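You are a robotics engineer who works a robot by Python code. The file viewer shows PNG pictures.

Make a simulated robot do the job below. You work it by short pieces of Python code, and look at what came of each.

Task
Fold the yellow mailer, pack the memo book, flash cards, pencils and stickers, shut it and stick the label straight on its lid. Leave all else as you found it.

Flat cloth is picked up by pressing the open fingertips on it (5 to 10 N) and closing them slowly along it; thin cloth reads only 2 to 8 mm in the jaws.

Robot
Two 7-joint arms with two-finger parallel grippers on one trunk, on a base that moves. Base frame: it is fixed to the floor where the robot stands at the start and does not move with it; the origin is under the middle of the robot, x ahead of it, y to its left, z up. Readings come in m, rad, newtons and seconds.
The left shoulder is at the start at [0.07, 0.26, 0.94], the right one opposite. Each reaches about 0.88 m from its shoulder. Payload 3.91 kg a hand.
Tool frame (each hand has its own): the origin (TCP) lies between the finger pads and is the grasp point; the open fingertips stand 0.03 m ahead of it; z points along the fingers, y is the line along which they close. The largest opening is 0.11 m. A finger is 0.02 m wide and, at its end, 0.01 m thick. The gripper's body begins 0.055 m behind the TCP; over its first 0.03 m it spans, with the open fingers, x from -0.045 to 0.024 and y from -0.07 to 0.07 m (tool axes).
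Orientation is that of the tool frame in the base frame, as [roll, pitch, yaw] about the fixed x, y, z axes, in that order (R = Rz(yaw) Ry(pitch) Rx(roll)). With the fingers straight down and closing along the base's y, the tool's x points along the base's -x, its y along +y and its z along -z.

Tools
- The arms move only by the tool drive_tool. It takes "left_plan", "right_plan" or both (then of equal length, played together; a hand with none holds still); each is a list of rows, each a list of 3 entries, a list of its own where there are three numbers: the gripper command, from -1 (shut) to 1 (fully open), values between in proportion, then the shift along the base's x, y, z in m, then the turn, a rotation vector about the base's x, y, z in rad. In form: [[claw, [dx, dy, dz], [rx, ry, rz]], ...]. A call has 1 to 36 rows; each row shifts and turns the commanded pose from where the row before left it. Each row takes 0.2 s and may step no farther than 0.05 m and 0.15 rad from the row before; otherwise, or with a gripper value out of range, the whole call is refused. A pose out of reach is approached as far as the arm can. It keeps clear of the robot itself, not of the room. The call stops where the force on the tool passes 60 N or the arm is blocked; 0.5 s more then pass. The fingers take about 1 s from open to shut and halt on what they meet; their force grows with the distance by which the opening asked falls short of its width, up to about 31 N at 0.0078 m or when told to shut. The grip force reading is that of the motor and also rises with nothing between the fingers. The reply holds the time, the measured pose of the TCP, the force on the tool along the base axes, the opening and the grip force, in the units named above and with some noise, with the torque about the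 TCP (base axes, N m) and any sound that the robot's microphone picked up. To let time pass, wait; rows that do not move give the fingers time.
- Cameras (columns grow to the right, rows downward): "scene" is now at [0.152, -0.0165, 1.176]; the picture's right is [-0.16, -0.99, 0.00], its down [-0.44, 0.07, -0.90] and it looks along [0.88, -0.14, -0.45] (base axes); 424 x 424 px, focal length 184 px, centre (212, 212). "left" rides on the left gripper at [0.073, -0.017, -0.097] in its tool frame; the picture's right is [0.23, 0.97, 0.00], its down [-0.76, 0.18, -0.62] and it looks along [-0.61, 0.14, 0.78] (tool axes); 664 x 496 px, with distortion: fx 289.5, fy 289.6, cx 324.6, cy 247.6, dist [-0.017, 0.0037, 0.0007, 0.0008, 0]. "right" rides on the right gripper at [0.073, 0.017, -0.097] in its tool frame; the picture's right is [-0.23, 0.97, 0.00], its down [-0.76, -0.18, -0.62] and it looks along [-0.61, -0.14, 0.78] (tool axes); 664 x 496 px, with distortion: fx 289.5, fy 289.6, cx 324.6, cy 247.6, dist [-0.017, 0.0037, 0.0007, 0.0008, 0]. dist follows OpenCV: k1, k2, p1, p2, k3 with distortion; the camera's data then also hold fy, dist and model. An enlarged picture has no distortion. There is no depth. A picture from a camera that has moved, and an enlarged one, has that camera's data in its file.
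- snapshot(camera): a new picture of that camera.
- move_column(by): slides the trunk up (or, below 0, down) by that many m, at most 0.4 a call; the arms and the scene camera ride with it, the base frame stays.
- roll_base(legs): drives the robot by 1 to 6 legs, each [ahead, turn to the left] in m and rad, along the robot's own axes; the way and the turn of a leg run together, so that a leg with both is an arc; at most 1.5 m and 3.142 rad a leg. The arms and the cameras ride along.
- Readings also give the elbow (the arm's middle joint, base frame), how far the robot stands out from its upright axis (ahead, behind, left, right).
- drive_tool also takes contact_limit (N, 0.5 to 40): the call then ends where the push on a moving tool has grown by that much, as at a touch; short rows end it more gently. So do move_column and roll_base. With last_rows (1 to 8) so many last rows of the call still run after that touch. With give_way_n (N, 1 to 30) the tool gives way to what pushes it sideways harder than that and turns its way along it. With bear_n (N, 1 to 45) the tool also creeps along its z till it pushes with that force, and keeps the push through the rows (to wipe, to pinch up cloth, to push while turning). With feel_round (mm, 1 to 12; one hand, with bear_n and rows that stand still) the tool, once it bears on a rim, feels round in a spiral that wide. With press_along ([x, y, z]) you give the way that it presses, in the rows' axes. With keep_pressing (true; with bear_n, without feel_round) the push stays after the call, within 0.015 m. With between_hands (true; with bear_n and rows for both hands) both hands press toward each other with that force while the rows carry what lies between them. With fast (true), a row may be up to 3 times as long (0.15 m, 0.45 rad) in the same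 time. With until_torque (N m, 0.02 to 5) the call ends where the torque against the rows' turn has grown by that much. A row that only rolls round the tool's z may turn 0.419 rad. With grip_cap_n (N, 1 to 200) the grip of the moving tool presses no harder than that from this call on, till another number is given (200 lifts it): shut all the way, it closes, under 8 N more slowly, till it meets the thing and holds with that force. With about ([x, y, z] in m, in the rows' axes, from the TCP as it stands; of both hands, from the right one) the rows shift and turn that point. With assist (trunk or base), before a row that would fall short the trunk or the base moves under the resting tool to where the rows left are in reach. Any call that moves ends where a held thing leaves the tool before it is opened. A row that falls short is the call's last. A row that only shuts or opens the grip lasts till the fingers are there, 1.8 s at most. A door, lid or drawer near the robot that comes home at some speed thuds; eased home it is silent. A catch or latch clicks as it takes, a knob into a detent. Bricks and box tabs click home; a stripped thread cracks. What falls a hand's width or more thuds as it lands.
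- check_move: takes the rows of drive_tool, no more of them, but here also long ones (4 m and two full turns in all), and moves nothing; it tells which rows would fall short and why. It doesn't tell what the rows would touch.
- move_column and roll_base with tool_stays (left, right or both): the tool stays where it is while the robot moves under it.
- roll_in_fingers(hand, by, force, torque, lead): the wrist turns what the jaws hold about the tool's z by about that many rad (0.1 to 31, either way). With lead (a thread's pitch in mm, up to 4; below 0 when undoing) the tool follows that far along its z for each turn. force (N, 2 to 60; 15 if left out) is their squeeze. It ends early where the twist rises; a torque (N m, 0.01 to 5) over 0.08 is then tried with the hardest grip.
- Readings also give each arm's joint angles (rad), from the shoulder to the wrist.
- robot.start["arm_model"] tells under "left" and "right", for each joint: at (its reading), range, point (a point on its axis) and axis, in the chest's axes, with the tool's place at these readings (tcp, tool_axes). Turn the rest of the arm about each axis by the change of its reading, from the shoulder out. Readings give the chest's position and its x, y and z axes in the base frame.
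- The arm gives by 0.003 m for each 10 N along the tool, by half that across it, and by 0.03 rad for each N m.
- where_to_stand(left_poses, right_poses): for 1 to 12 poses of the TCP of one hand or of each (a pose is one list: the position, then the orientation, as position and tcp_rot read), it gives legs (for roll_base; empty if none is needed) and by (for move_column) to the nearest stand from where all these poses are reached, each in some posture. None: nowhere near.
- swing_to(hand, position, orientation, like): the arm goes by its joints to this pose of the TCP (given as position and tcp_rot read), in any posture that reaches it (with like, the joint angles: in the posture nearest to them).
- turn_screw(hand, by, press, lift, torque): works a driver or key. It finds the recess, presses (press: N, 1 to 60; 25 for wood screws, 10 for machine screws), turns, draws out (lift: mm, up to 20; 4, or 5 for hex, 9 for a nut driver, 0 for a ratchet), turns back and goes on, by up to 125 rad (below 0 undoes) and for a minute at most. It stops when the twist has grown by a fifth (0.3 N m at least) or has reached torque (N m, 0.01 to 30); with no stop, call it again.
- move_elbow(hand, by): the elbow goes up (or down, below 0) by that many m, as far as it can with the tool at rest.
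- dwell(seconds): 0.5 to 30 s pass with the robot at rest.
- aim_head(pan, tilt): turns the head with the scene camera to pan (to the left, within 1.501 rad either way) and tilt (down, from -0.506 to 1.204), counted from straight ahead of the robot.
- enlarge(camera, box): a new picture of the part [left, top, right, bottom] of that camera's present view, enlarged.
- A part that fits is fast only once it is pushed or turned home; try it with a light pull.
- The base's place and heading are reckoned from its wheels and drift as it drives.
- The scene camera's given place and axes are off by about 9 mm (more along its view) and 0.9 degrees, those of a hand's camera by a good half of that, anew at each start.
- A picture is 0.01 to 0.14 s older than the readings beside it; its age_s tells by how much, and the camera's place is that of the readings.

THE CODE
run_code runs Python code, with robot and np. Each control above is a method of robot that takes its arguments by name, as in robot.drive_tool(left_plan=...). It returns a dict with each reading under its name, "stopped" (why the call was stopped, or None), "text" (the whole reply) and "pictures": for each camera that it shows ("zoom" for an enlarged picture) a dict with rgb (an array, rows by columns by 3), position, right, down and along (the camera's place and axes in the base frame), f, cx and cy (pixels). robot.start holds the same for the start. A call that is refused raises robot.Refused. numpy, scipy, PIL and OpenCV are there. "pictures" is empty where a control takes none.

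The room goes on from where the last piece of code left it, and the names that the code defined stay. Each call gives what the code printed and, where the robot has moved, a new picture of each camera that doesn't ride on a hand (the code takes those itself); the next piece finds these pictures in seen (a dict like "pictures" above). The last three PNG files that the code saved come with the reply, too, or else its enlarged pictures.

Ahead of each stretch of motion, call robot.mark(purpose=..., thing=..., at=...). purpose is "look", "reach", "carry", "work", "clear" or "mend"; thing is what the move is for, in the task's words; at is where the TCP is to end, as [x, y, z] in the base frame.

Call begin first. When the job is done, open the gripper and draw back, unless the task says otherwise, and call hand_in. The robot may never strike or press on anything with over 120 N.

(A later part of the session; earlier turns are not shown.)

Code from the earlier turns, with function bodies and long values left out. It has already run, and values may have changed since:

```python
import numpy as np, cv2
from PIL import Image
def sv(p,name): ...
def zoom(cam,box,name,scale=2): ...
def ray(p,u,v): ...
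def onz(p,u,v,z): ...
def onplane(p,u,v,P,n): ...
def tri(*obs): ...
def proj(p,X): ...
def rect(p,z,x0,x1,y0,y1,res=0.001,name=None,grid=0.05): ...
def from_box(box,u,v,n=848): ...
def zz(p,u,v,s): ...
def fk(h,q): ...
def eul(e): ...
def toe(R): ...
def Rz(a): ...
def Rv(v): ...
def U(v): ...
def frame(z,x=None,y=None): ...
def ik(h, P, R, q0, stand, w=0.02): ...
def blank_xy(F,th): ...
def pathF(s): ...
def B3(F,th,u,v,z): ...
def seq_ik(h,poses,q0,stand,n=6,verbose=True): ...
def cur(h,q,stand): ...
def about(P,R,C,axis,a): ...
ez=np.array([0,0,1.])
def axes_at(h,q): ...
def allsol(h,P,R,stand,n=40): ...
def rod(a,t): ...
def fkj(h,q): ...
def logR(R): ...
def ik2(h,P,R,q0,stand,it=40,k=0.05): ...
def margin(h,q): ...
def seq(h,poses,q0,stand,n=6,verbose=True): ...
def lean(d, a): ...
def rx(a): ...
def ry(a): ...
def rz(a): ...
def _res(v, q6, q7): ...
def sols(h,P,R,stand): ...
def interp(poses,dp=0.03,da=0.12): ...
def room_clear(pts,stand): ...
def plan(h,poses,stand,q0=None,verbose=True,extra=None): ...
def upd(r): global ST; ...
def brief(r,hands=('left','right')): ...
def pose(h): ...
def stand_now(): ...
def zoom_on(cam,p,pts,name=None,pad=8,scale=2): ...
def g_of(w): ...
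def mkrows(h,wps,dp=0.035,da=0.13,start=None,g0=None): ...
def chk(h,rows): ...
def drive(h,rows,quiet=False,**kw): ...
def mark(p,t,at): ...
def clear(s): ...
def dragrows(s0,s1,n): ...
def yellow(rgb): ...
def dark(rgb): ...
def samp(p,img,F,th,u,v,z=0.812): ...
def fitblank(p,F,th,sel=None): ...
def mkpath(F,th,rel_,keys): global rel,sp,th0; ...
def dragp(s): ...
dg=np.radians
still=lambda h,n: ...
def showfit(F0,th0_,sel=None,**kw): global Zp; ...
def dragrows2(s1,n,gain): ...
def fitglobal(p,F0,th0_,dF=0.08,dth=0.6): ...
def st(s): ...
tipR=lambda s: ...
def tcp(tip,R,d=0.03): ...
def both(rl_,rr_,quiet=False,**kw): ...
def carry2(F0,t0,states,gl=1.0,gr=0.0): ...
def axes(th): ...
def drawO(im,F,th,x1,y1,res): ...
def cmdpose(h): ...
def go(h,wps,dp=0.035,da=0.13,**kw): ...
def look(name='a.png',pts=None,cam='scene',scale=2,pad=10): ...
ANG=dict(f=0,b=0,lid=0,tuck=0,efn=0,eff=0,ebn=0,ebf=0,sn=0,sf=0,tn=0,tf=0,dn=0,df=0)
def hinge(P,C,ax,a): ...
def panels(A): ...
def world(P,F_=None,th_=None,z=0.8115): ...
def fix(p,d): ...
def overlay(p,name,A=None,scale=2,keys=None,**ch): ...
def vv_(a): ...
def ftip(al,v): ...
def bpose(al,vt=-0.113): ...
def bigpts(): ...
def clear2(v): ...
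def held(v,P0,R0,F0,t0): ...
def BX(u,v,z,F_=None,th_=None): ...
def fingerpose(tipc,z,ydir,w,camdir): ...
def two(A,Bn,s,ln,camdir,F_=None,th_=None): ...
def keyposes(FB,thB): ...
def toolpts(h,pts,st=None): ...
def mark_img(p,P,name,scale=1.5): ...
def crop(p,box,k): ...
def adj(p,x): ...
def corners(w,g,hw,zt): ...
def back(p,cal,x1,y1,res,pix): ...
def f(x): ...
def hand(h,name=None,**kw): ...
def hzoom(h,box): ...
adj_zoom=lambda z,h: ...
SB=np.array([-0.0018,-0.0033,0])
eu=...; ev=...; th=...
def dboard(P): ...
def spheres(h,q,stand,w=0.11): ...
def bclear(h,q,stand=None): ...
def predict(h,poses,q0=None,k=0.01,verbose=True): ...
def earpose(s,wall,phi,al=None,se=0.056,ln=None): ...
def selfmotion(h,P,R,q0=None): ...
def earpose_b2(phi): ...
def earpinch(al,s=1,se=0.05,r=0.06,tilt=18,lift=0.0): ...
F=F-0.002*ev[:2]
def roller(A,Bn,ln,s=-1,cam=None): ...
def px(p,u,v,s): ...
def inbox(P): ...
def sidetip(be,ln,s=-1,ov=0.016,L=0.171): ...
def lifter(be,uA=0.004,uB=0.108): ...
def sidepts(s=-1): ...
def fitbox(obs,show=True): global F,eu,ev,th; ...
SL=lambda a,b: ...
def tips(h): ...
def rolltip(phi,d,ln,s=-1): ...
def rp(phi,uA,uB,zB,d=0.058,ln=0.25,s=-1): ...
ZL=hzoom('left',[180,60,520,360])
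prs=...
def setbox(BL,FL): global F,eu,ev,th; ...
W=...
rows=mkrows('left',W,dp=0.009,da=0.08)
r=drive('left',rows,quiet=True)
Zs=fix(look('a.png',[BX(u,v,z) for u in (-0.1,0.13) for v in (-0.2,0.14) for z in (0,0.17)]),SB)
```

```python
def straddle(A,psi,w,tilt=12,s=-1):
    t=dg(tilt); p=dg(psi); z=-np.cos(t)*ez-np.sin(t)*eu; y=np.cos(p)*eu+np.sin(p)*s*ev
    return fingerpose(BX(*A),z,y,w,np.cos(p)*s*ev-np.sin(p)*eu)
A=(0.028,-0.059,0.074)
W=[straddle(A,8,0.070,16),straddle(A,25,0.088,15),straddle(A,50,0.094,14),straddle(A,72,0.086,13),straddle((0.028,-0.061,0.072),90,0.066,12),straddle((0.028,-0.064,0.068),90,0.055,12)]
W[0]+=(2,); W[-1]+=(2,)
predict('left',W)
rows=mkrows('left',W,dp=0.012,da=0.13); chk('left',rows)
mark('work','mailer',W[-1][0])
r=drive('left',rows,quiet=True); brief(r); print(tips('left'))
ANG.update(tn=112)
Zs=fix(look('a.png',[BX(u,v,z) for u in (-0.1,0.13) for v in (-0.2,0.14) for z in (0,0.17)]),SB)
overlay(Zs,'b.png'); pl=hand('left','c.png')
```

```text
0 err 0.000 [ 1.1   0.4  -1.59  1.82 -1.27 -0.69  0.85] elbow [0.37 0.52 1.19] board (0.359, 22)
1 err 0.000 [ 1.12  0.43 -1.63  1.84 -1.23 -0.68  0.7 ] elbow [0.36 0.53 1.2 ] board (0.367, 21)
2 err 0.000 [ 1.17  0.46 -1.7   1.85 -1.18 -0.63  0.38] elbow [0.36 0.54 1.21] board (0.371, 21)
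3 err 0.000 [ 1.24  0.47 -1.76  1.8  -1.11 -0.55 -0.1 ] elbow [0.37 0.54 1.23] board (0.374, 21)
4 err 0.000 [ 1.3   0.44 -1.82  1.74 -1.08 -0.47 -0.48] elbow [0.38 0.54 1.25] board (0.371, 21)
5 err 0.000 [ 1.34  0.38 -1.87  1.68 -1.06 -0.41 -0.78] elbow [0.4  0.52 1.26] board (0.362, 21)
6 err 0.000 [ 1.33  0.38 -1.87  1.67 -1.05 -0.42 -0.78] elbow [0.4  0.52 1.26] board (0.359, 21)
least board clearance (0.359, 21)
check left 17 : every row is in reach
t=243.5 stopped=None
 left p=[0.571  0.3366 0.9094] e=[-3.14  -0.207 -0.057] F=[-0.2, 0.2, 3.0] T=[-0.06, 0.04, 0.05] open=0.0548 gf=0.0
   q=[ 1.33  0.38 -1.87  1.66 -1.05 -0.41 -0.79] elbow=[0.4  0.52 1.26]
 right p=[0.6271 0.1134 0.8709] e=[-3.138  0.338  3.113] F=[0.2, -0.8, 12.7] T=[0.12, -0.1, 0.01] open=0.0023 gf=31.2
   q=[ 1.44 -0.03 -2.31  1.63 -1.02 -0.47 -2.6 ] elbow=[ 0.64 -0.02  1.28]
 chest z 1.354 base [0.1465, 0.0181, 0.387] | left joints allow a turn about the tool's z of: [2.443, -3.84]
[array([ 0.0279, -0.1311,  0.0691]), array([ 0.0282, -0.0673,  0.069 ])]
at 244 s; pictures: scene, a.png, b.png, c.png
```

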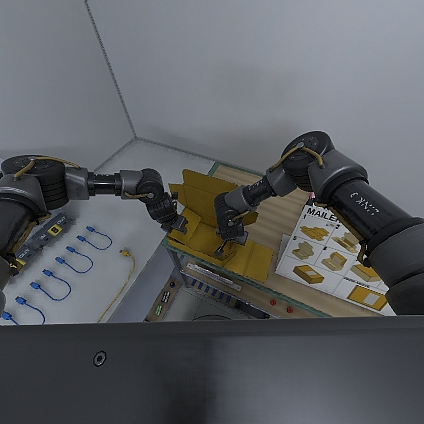

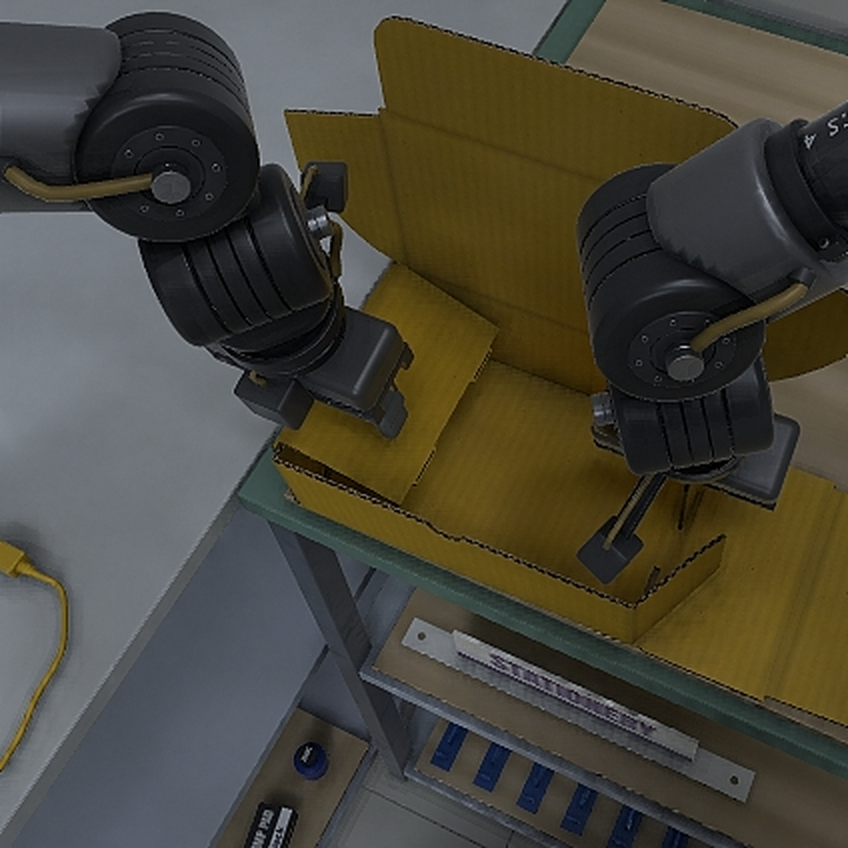

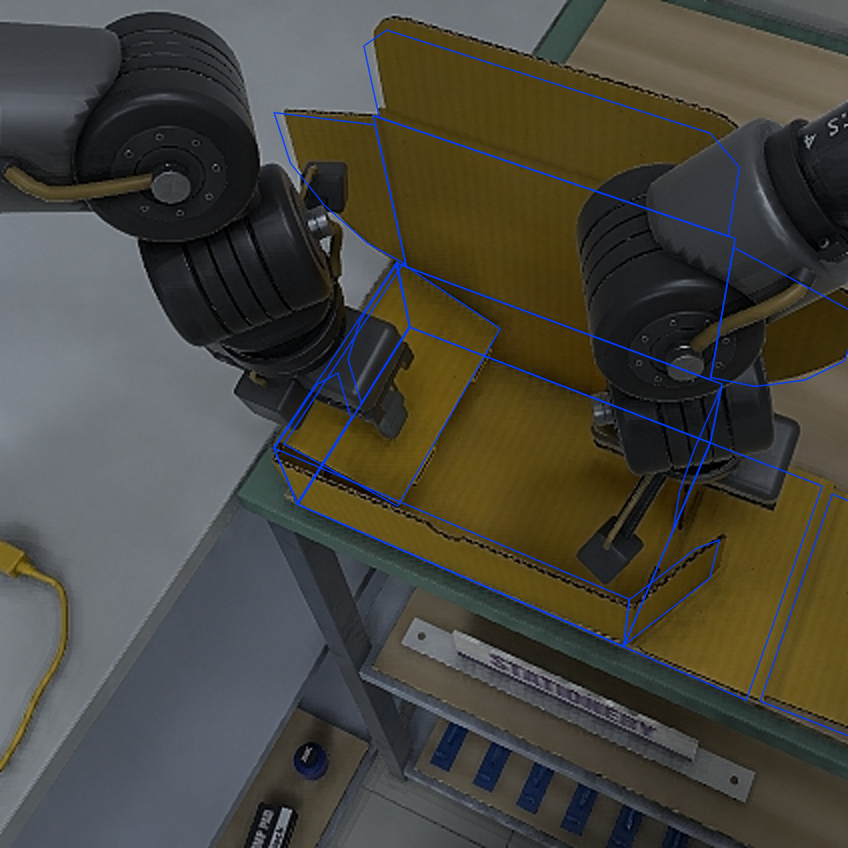

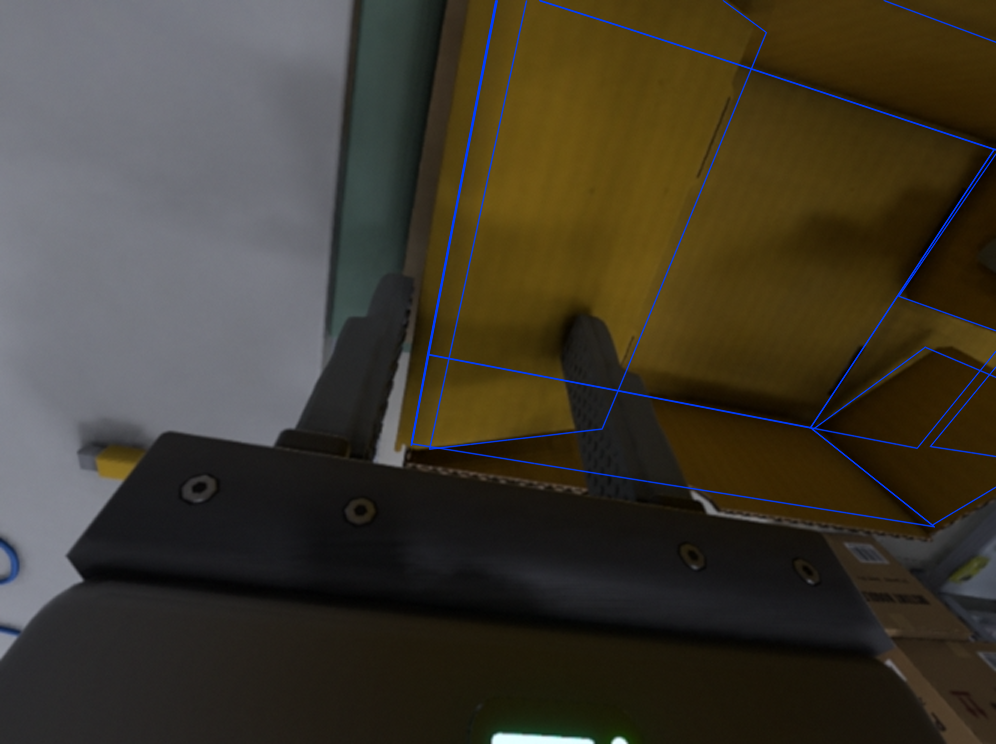

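```python
def squeeze_path(s,uA=0.028,vo=0.1235,tilt=12):
    W=[]
    for vp,z,n in ((0.046,0.057,2),(0.040,0.044,2),(0.028,0.032,2),(0.016,0.027,2),(0.007,0.025,2)):
        vin=0.119-vp; W.append(straddle((uA,s*(vin-0.0045),z),90,vo-vin,tilt,s)+(n,))
    W.append((W[-1][0],W[-1][1],-1,1)); return W
W=squeeze_path(-1)
rows=mkrows('left',W); rows+= [[-1,[0,0,0],[0,0,0]]]*2
mark('work','mailer',W[-1][0])
r=drive('left',rows,quiet=True); brief(r); print(tips('left'))
ANG.update(tn=180)
Zs=fix(look('a.png',[BX(u,v,z) for u in (-0.1,0.13) for v in (-0.2,0.14) for z in (0,0.17)]),SB)
pl=hand('left','c.png'); pr=hand('right','b.png')
```

```text
t=246.3 stopped=None
 left p=[0.5705 0.3542 0.8669] e=[-3.139 -0.213 -0.043] F=[1.5, 1.6, 5.9] T=[-0.04, 0.29, 0.16] open=0.0090 gf=30.4
   q=[ 1.25  0.39 -1.9   1.55 -0.94 -0.42 -0.92] elbow=[0.39 0.52 1.23]
 right p=[0.626  0.1124 0.8714] e=[-3.138  0.339  3.109] F=[1.7, -3.0, 11.9] T=[0.14, -0.14, -0.15] open=0.0023 gf=30.6
   q=[ 1.44 -0.03 -2.31  1.62 -1.02 -0.46 -2.59] elbow=[ 0.64 -0.02  1.28]
 chest z 1.354 base [0.1465, 0.0181, 0.385] | left joints allow a turn about the tool's z of: [2.443, -4.189]
[array([ 0.0294, -0.1259,  0.0266]), array([ 0.0292, -0.1079,  0.0266])]
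at 246 s; pictures: scene, a.png, c.png, b.png
```

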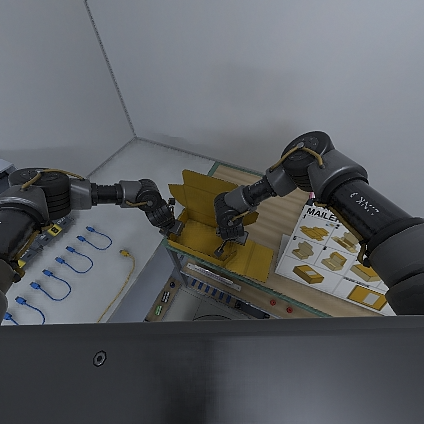

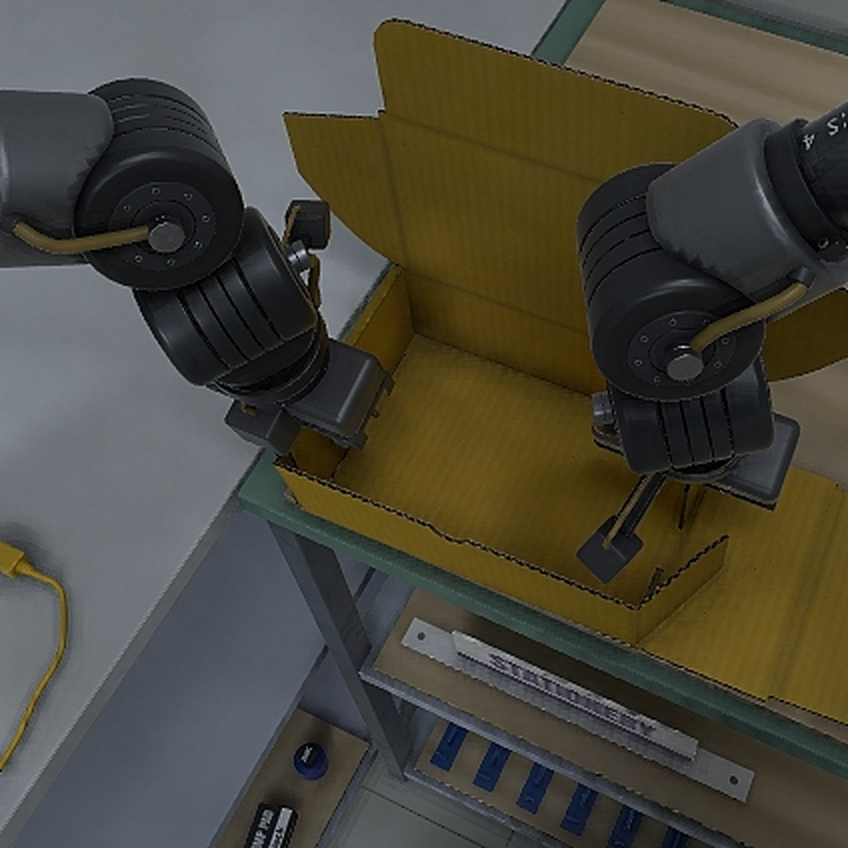

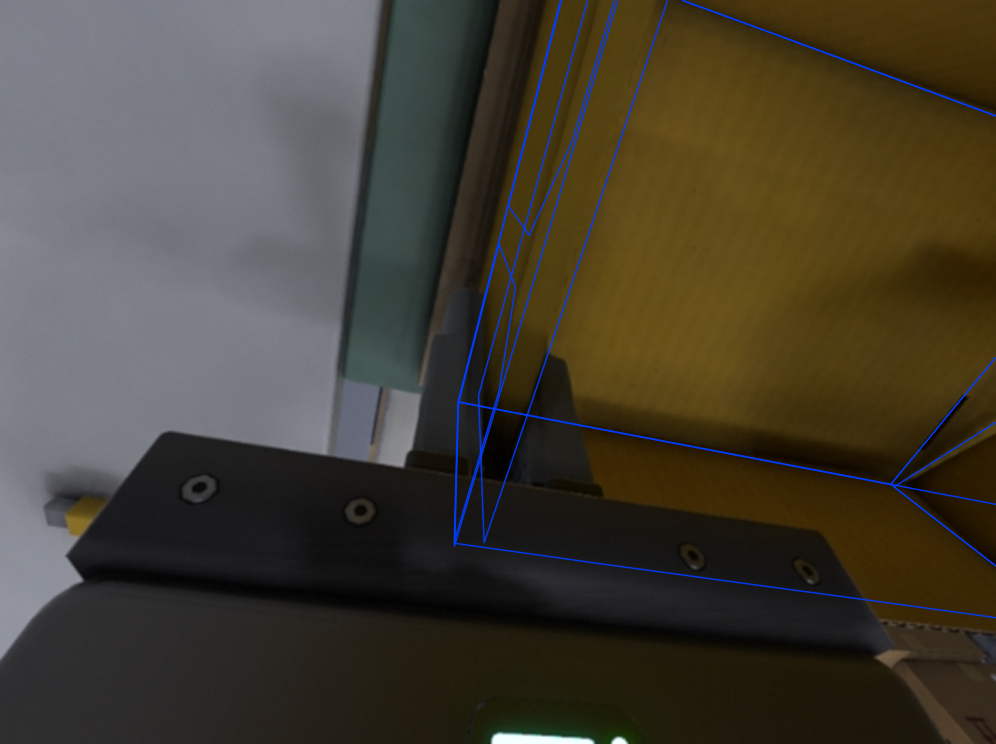

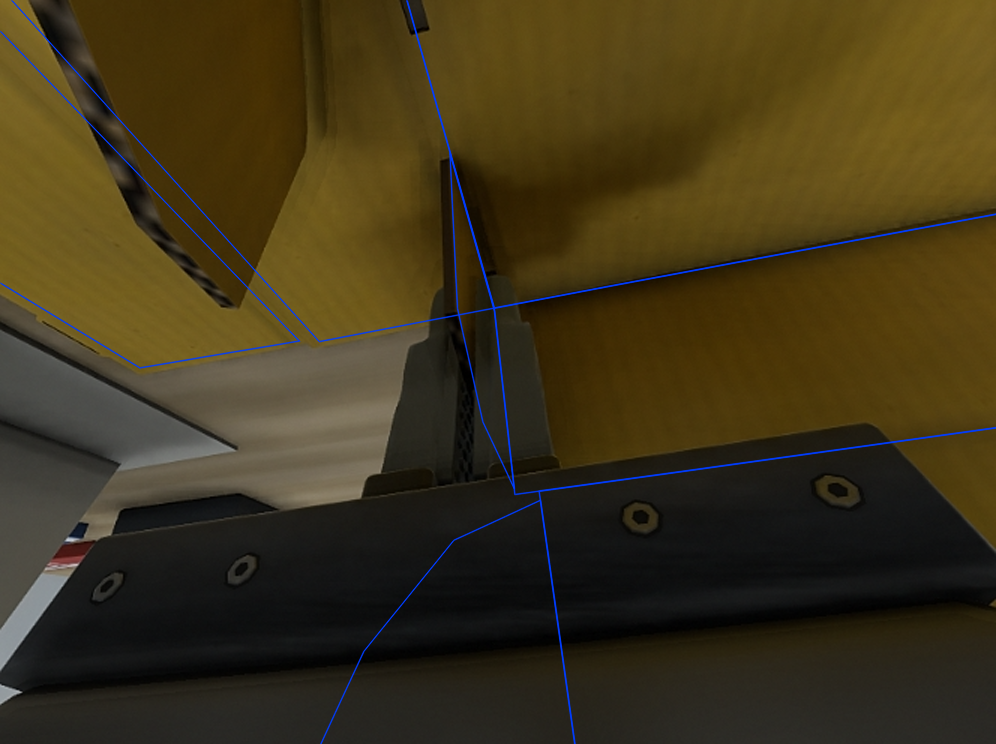

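```python
print(r['text']); print([k for k in r.keys()])
Zs=fix(look('a.png',[BX(u,v,z) for u in (-0.09,0.1) for v in (-0.13,-0.08) for z in (0,0.09)],pad=3),SB)
ZL=hzoom('left',[260,0,500,260]); Image.fromarray(ZL['rgb']).resize((ZL['rgb'].shape[1]*2,ZL['rgb'].shape[0]*2),Image.LANCZOS).save('b.png')
```

```text
clock: 246.3
left_position: [0.5705, 0.3542, 0.8669]
left_tcp_rot: [-3.139, -0.213, -0.043]
left_ft_force: [1.5, 1.6, 5.9]
left_mean force: [0.9, 2.11, 5.36]
left_ft_torque: [-0.04, 0.29, 0.16]
left_opening: 0.009
left_gripper_force: 30.4
left_joint angles: [1.253, 0.391, -1.899, 1.553, -0.941, -0.421, -0.915]
left_elbow: [0.3856, 0.524, 1.2335]
right_position: [0.626, 0.1124, 0.8714]
right_tcp_rot: [-3.138, 0.339, 3.109]
right_ft_force: [1.7, -3.0, 11.9]
right_mean force: [1.33, -2.9, 12.2]
right_still pressing with: 12
right_ft_torque: [0.14, -0.14, -0.15]
right_opening: 0.0023
right_gripper_force: 30.6
right_joint angles: [1.435, -0.03, -2.311, 1.625, -1.021, -0.463, -2.594]
right_elbow: [0.6426, -0.0219, 1.2837]
left joints allow a turn about the tool's z of: [2.443, -4.189]
trunk travel left (down, up): [-0.863, 0.077]
robot x, y, heading: [0.1465, 0.0181, 0.385]
stands out: [0.591, 0.284, 0.453, 0.328]
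chest position: [0.1481, 0.0187, 1.3536]
chest axes: [[0.9256, 0.3786, 0.0012], [-0.3786, 0.9256, 0.0002], [-0.0011, -0.0006, 1.0]]
head pan, tilt: [-0.019, 0.951]
['stopped', 'text', 'clock', 'left_position', 'left_tcp_rot', 'left_ft_force', 'left_mean force', 'left_ft_torque', 'left_opening', 'left_gripper_force', 'left_joint angles', 'left_elbow', 'right_position', 'right_tcp_rot', 'right_ft_force', 'right_mean force', 'right_still pressing with', 'right_ft_torque', 'right_opening', 'right_gripper_force', 'right_joint angles', 'right_elbow', "left joints allow a turn about the tool's z of", 'trunk travel left (down, up)', 'robot x, y, heading', 'stands out', 'chest position', 'chest axes', 'head pan, tilt', 'pictures']
at 246 s; pictures: a.png, b.png
```

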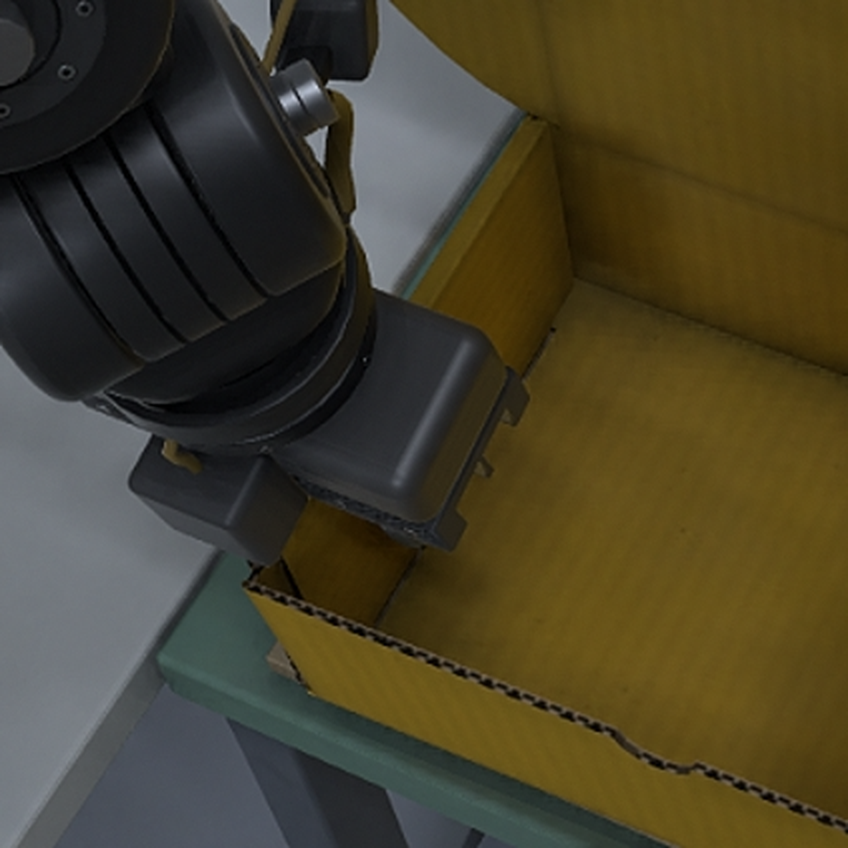

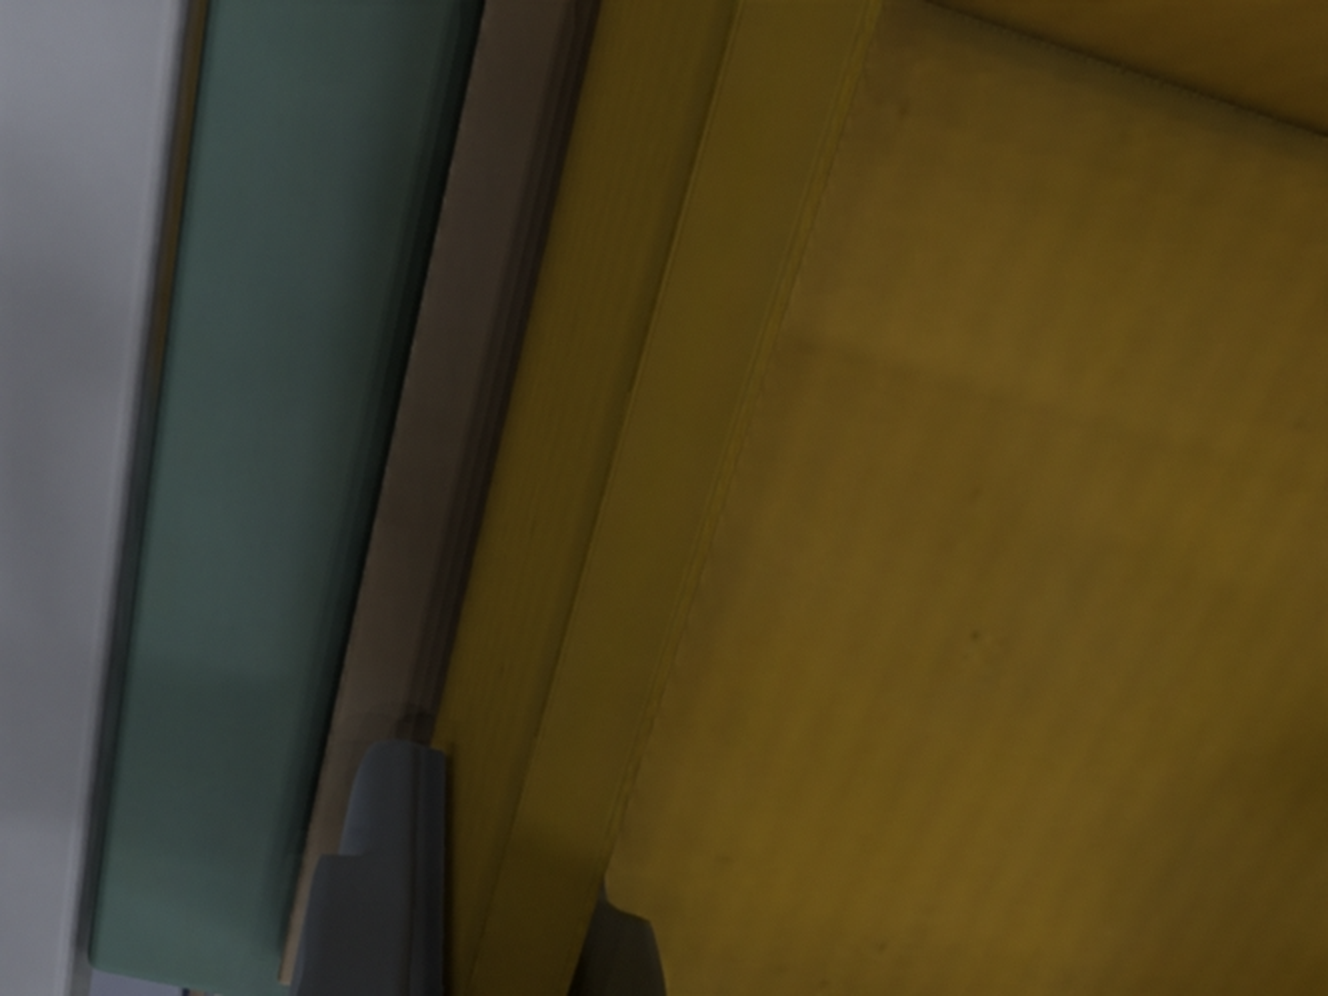

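```python
def bright(p,name,g=0.6,scale=2,k=1.0):
    im=np.clip((p['rgb']/255.0*k)**g*255,0,255).astype(np.uint8); Image.fromarray(im).resize((int(im.shape[1]*scale),int(im.shape[0]*scale)),Image.LANCZOS).save(name)
Z1=fix(look('a.png',[BX(u,v,z) for u in (-0.08,-0.01) for v in (-0.12,-0.1) for z in (0,0.03)],pad=2),SB); bright(Z1,'a.png')
Z2=fix(look('b.png',[BX(u,v,z) for u in (0.02,0.09) for v in (-0.125,-0.1) for z in (0,0.08)],pad=2),SB); bright(Z2,'b.png')
```

```text
at 246 s; pictures: a.png, b.png
```

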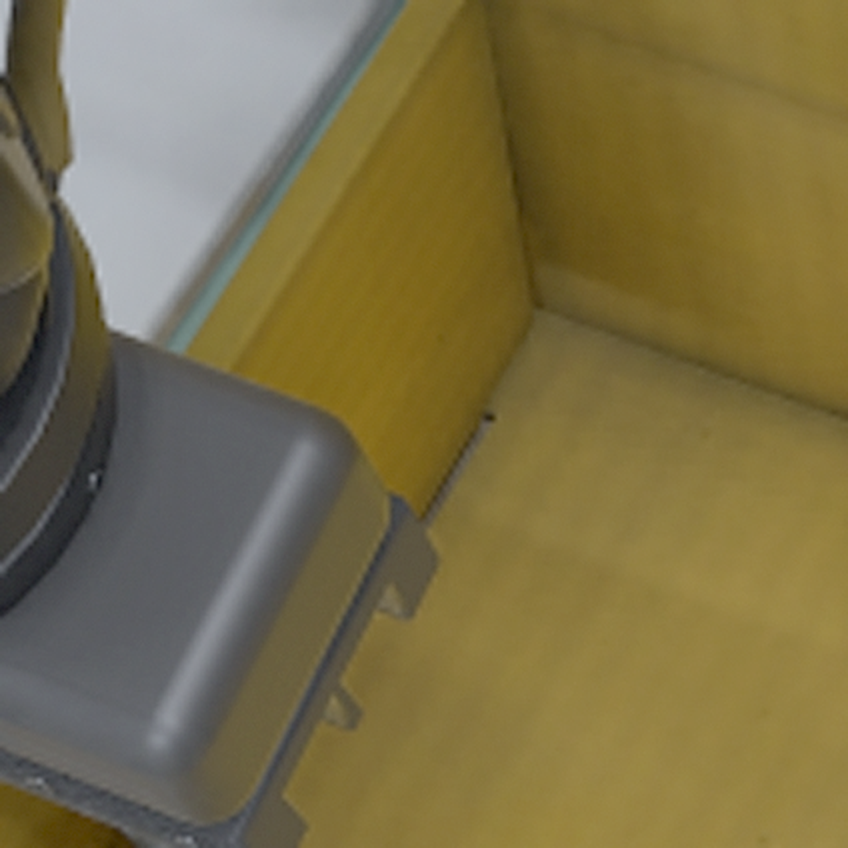

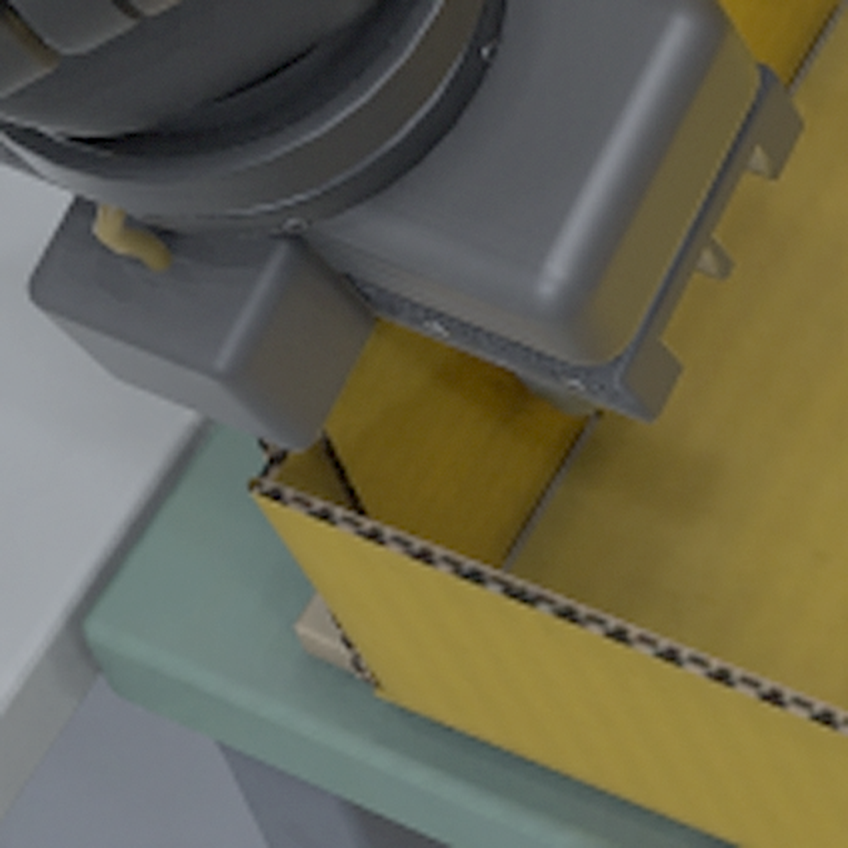

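```python
P,R=pose('left'); mark('work','mailer',P)
r=drive('left',[[g_of(0.022),[0,0,0],[0,0,0]]]*3,quiet=True); brief(r)
Z1=fix(look('a.png',[BX(u,v,z) for u in (-0.09,0.1) for v in (-0.13,-0.08) for z in (0,0.09)],pad=3),SB); bright(Z1,'a.png')
pl=hand('left','c.png')
```

```text
t=248.2 stopped=None
 left p=[0.5705 0.3541 0.8667] e=[-3.139 -0.213 -0.043] F=[0.3, -1.5, -1.3] T=[-0.03, -0.01, -0.01] open=0.0228 gf=1.2
   q=[ 1.25  0.39 -1.9   1.56 -0.94 -0.42 -0.92] elbow=[0.39 0.52 1.23]
 right p=[0.626  0.1124 0.8714] e=[-3.138  0.339  3.109] F=[0.9, -3.0, 10.8] T=[0.15, -0.08, -0.13] open=0.0023 gf=30.9
   q=[ 1.44 -0.03 -2.31  1.63 -1.02 -0.46 -2.59] elbow=[ 0.64 -0.02  1.28]
 chest z 1.353 base [0.1464, 0.0181, 0.387] | left joints allow a turn about the tool's z of: [2.443, -4.189]
at 248 s; pictures: scene, a.png, c.png
```

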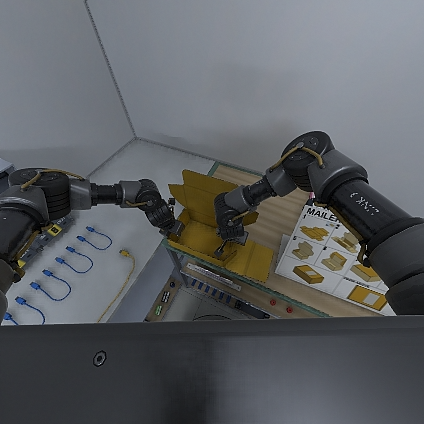

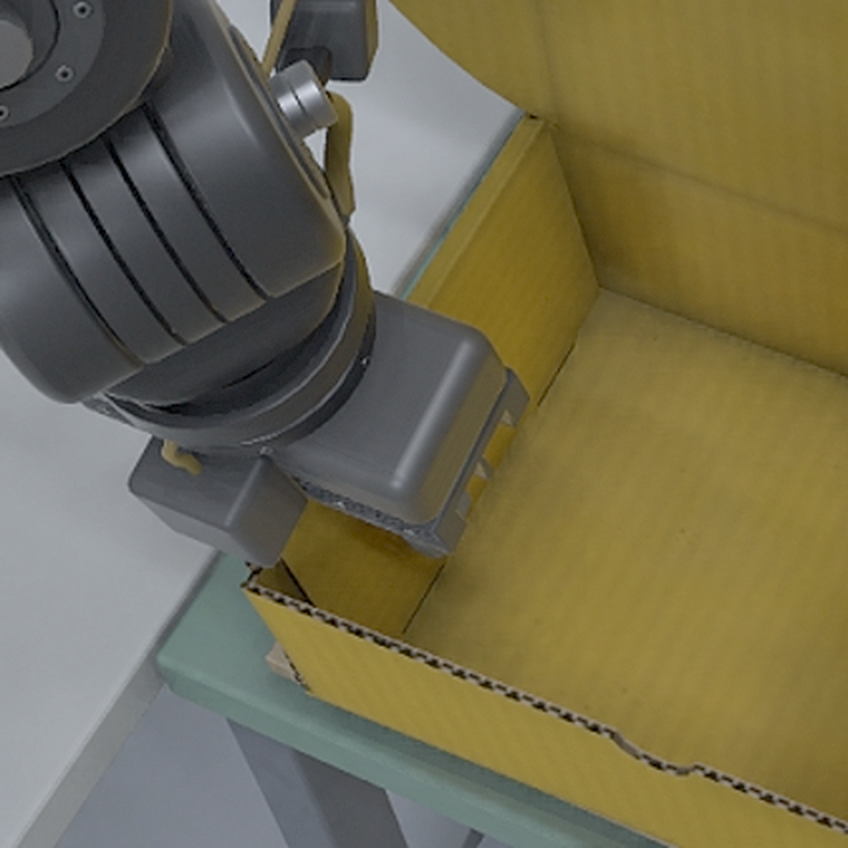

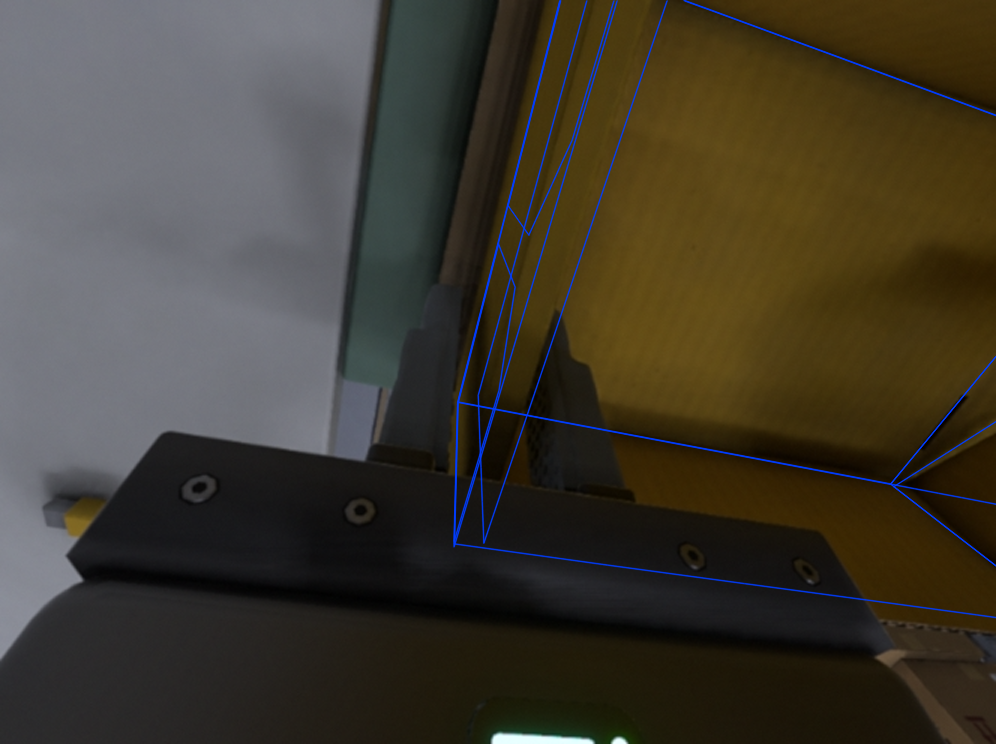

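```python
P,R=pose('left'); P1=P+[0,0,-0.013]
C=BX(0.04,-0.117,0.082); P2,R2=about(P1,R,C,-eu,dg(3.0))
mark('mend','mailer',P2)
rows=mkrows('left',[(P1,R,None,2),(P1,R,-1,1),(P2,R2,-1,3)]); rows+=[[-1,[0,0,0],[0,0,0]]]*2
r=drive('left',rows,quiet=True); brief(r); print(tips('left')); print([l for l in r['text'].split('\n') if 'sound' in l or 'click' in l or 'hear' in l])
Z1=fix(look('a.png',[BX(u,v,z) for u in (-0.09,0.1) for v in (-0.13,-0.08) for z in (0,0.09)],pad=3),SB); bright(Z1,'a.png')
pl=hand('left','c.png')
```

```text
t=251.0 stopped=None
 left p=[0.5711 0.3534 0.8534] e=[-3.121 -0.212 -0.045] F=[0.0, -0.9, 1.1] T=[-1.15, 0.13, 0.09] open=0.0085 gf=30.2
   q=[ 1.23  0.38 -1.91  1.52 -0.92 -0.44 -0.94] elbow=[0.39 0.52 1.23]
 right p=[0.6259 0.1127 0.8714] e=[-3.141  0.34   3.11 ] F=[-0.1, -2.2, 11.1] T=[0.31, -0.07, -0.07] open=0.0023 gf=30.8
   q=[ 1.44 -0.03 -2.31  1.63 -1.02 -0.47 -2.59] elbow=[ 0.64 -0.02  1.28]
 chest z 1.353 base [0.1464, 0.0181, 0.387] | left joints allow a turn about the tool's z of: [2.443, -4.363]
[array([ 0.0288, -0.1254,  0.0133]), array([ 0.0286, -0.1079,  0.0129])]
[]
at 251 s; pictures: scene, a.png, c.png
```

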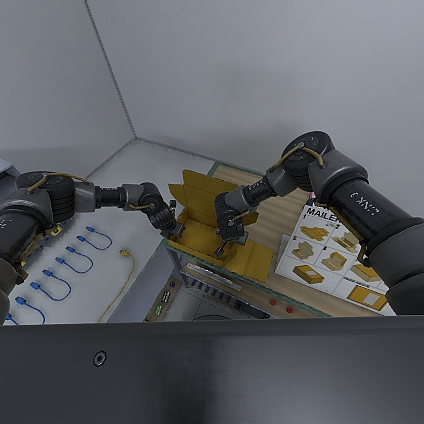

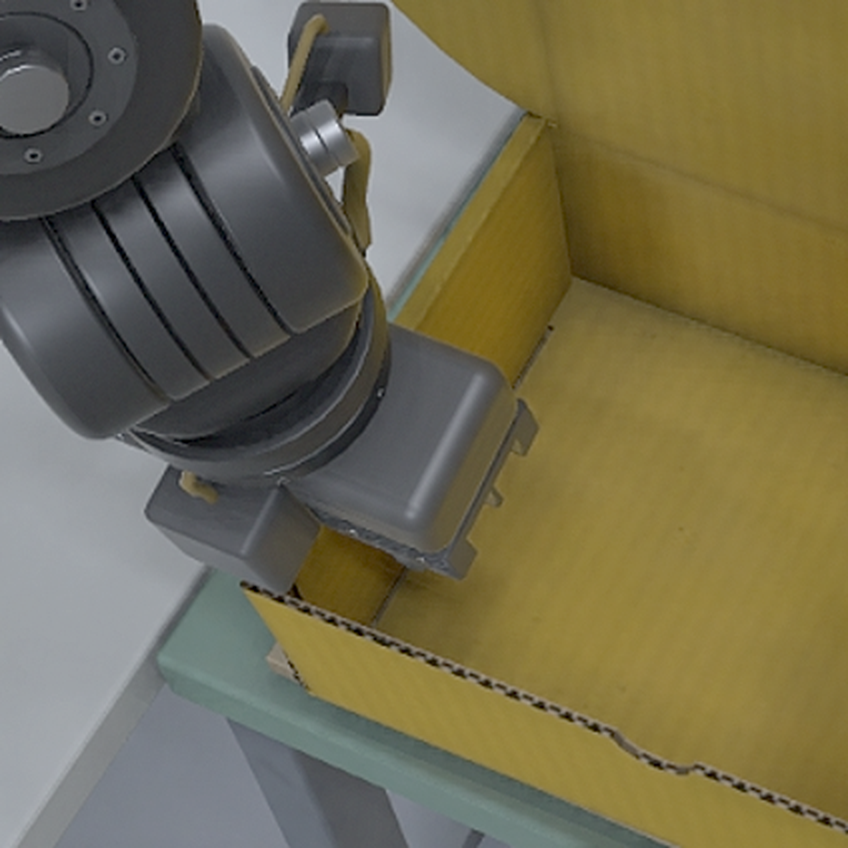

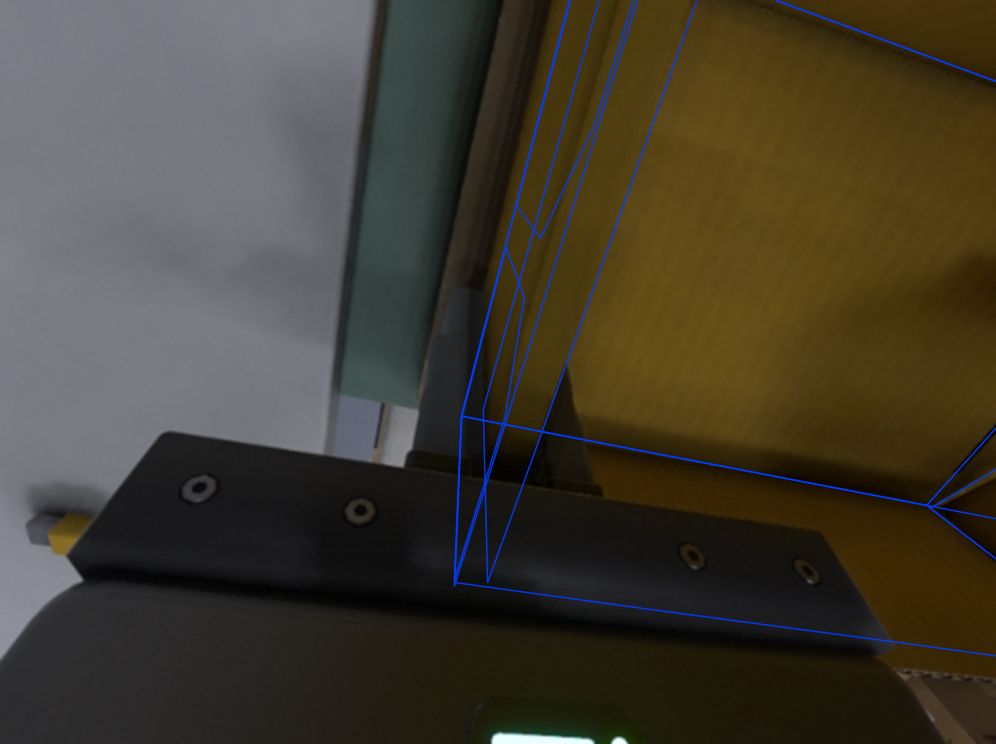

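```python
Z1=fix(look('a.png',[BX(u,v,z) for u in (-0.085,-0.04) for v in (-0.125,-0.105) for z in (0.07,0.09)],pad=2),SB); bright(Z1,'a.png')
ZL=hzoom('left',[290,0,490,150]); bright(ZL,'b.png',g=0.7,k=1.6)
ZR_=hzoom('right',[464,150,664,300]); bright(ZR_,'c.png',g=0.7,k=1.3,scale=1)
print(Z1['f'],ZL['f'],np.round(inbox(ZL['position']),4),np.round(inbox(Z1['position']),4))
```

```text
2951.9 939.7 [-0.0176 -0.1366  0.1565] [0.3235 0.1898 0.7339]
at 251 s; pictures: a.png, b.png, c.png
```

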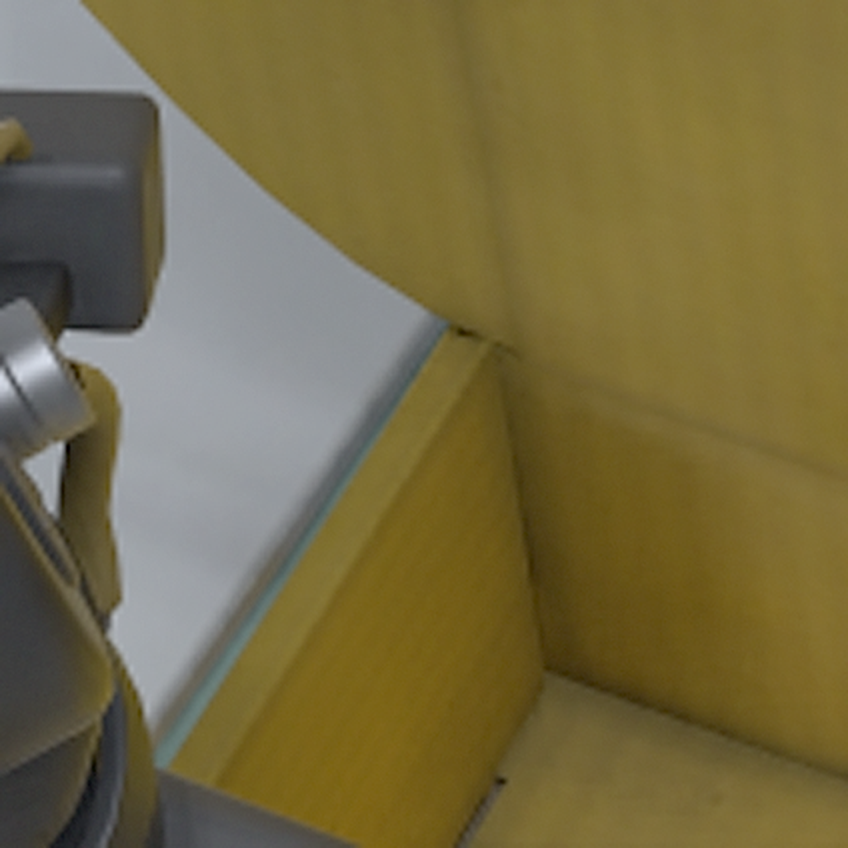

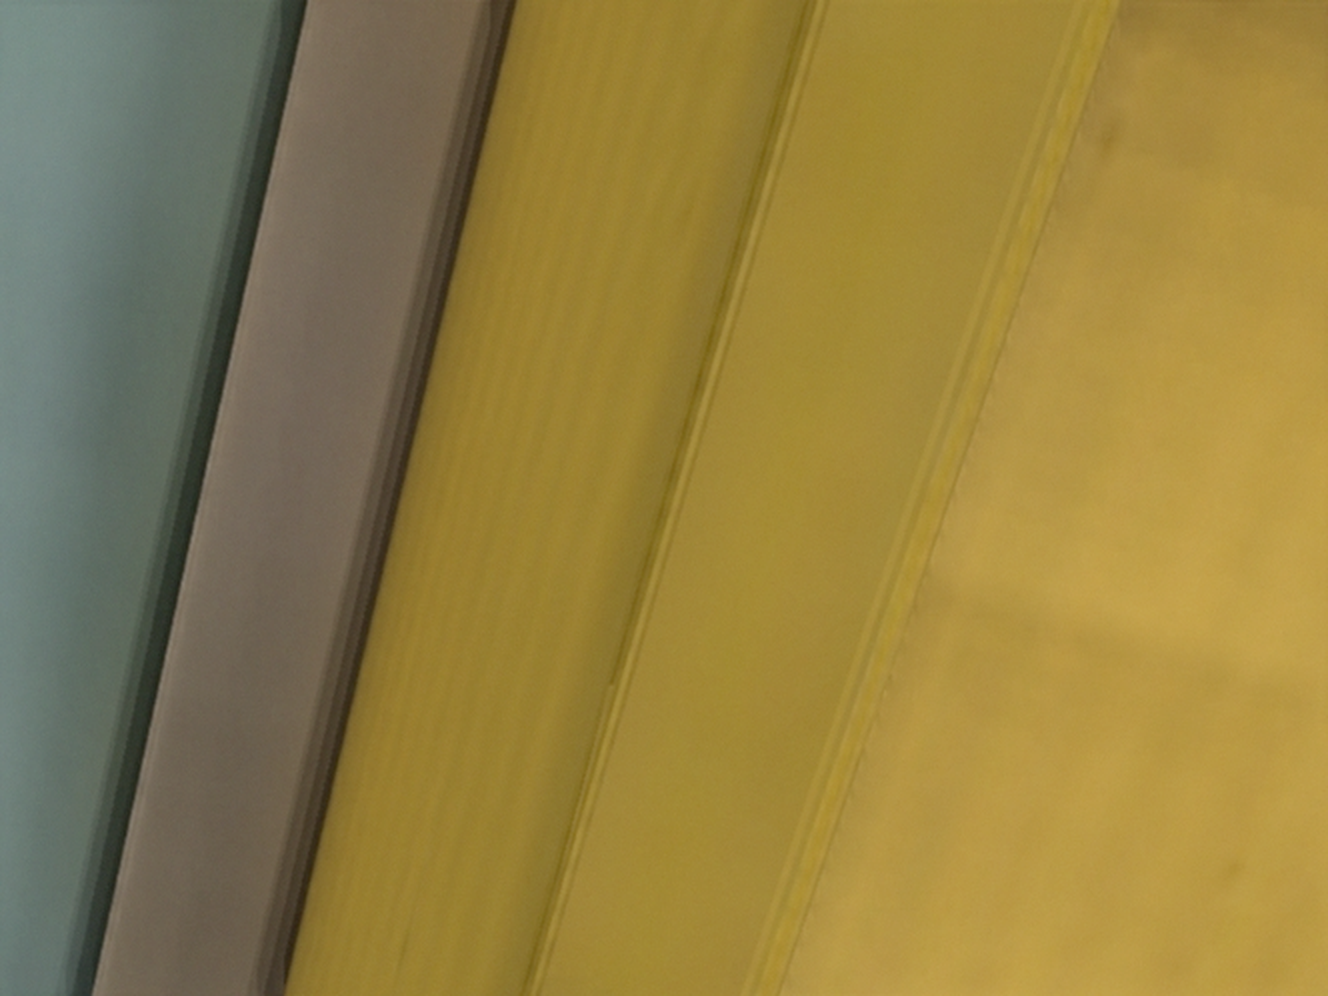

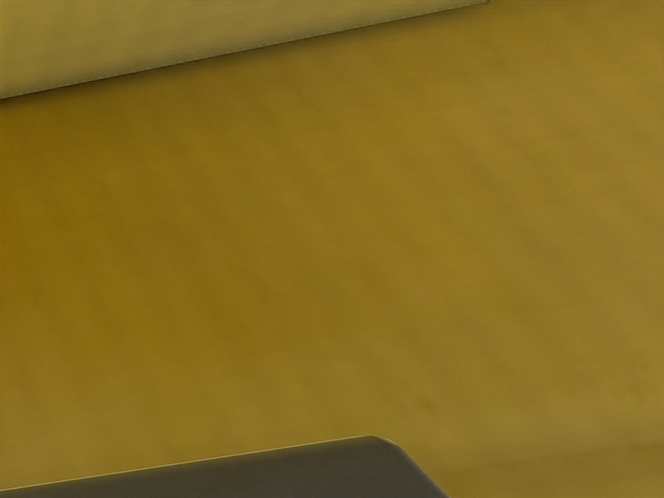

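```python
def line_vz(obs):
    A=[];b=[]
    for p,u,v in obs:
        o,d=ray(p,u,v); o=inbox(o); d=np.r_[d@eu,d@ev,d[2]]; n=U(np.array([-d[2],d[1]])); A.append(n); b.append(n@o[1:])
    return np.linalg.lstsq(np.array(A),np.array(b),rcond=None)[0]
outer=line_vz([px(Z1,400,400,2),px(Z1,240,650,2),px(ZL,808,30,2),px(ZL,745,250,2)])
inner=line_vz([px(Z1,452,400,2),px(Z1,298,650,2),px(ZL,1108,30,2),px(ZL,1030,250,2)])
print(np.round(outer,4),np.round(inner,4),np.round(inner-outer,4))
print('foot',np.round(inbox(onz(*px(Z1,520,720,2),0.8125)),4),'slot inner edge',np.round(inbox(onz(*px(Z1,490,815,2),0.8125)),4))
Z3=fix(look('a.png',[BX(u,v,z) for u in (-0.06,-0.02) for v in (-0.12,-0.105) for z in (0.0,0.01)],pad=1),SB); bright(Z3,'a.png')
```

```text
[-0.1205  0.0779] [-0.112   0.0815] [0.0085 0.0036]
foot [-0.0662 -0.112   0.0015] slot inner edge [-0.0497 -0.1081  0.0015]
at 251 s; pictures: a.png
```

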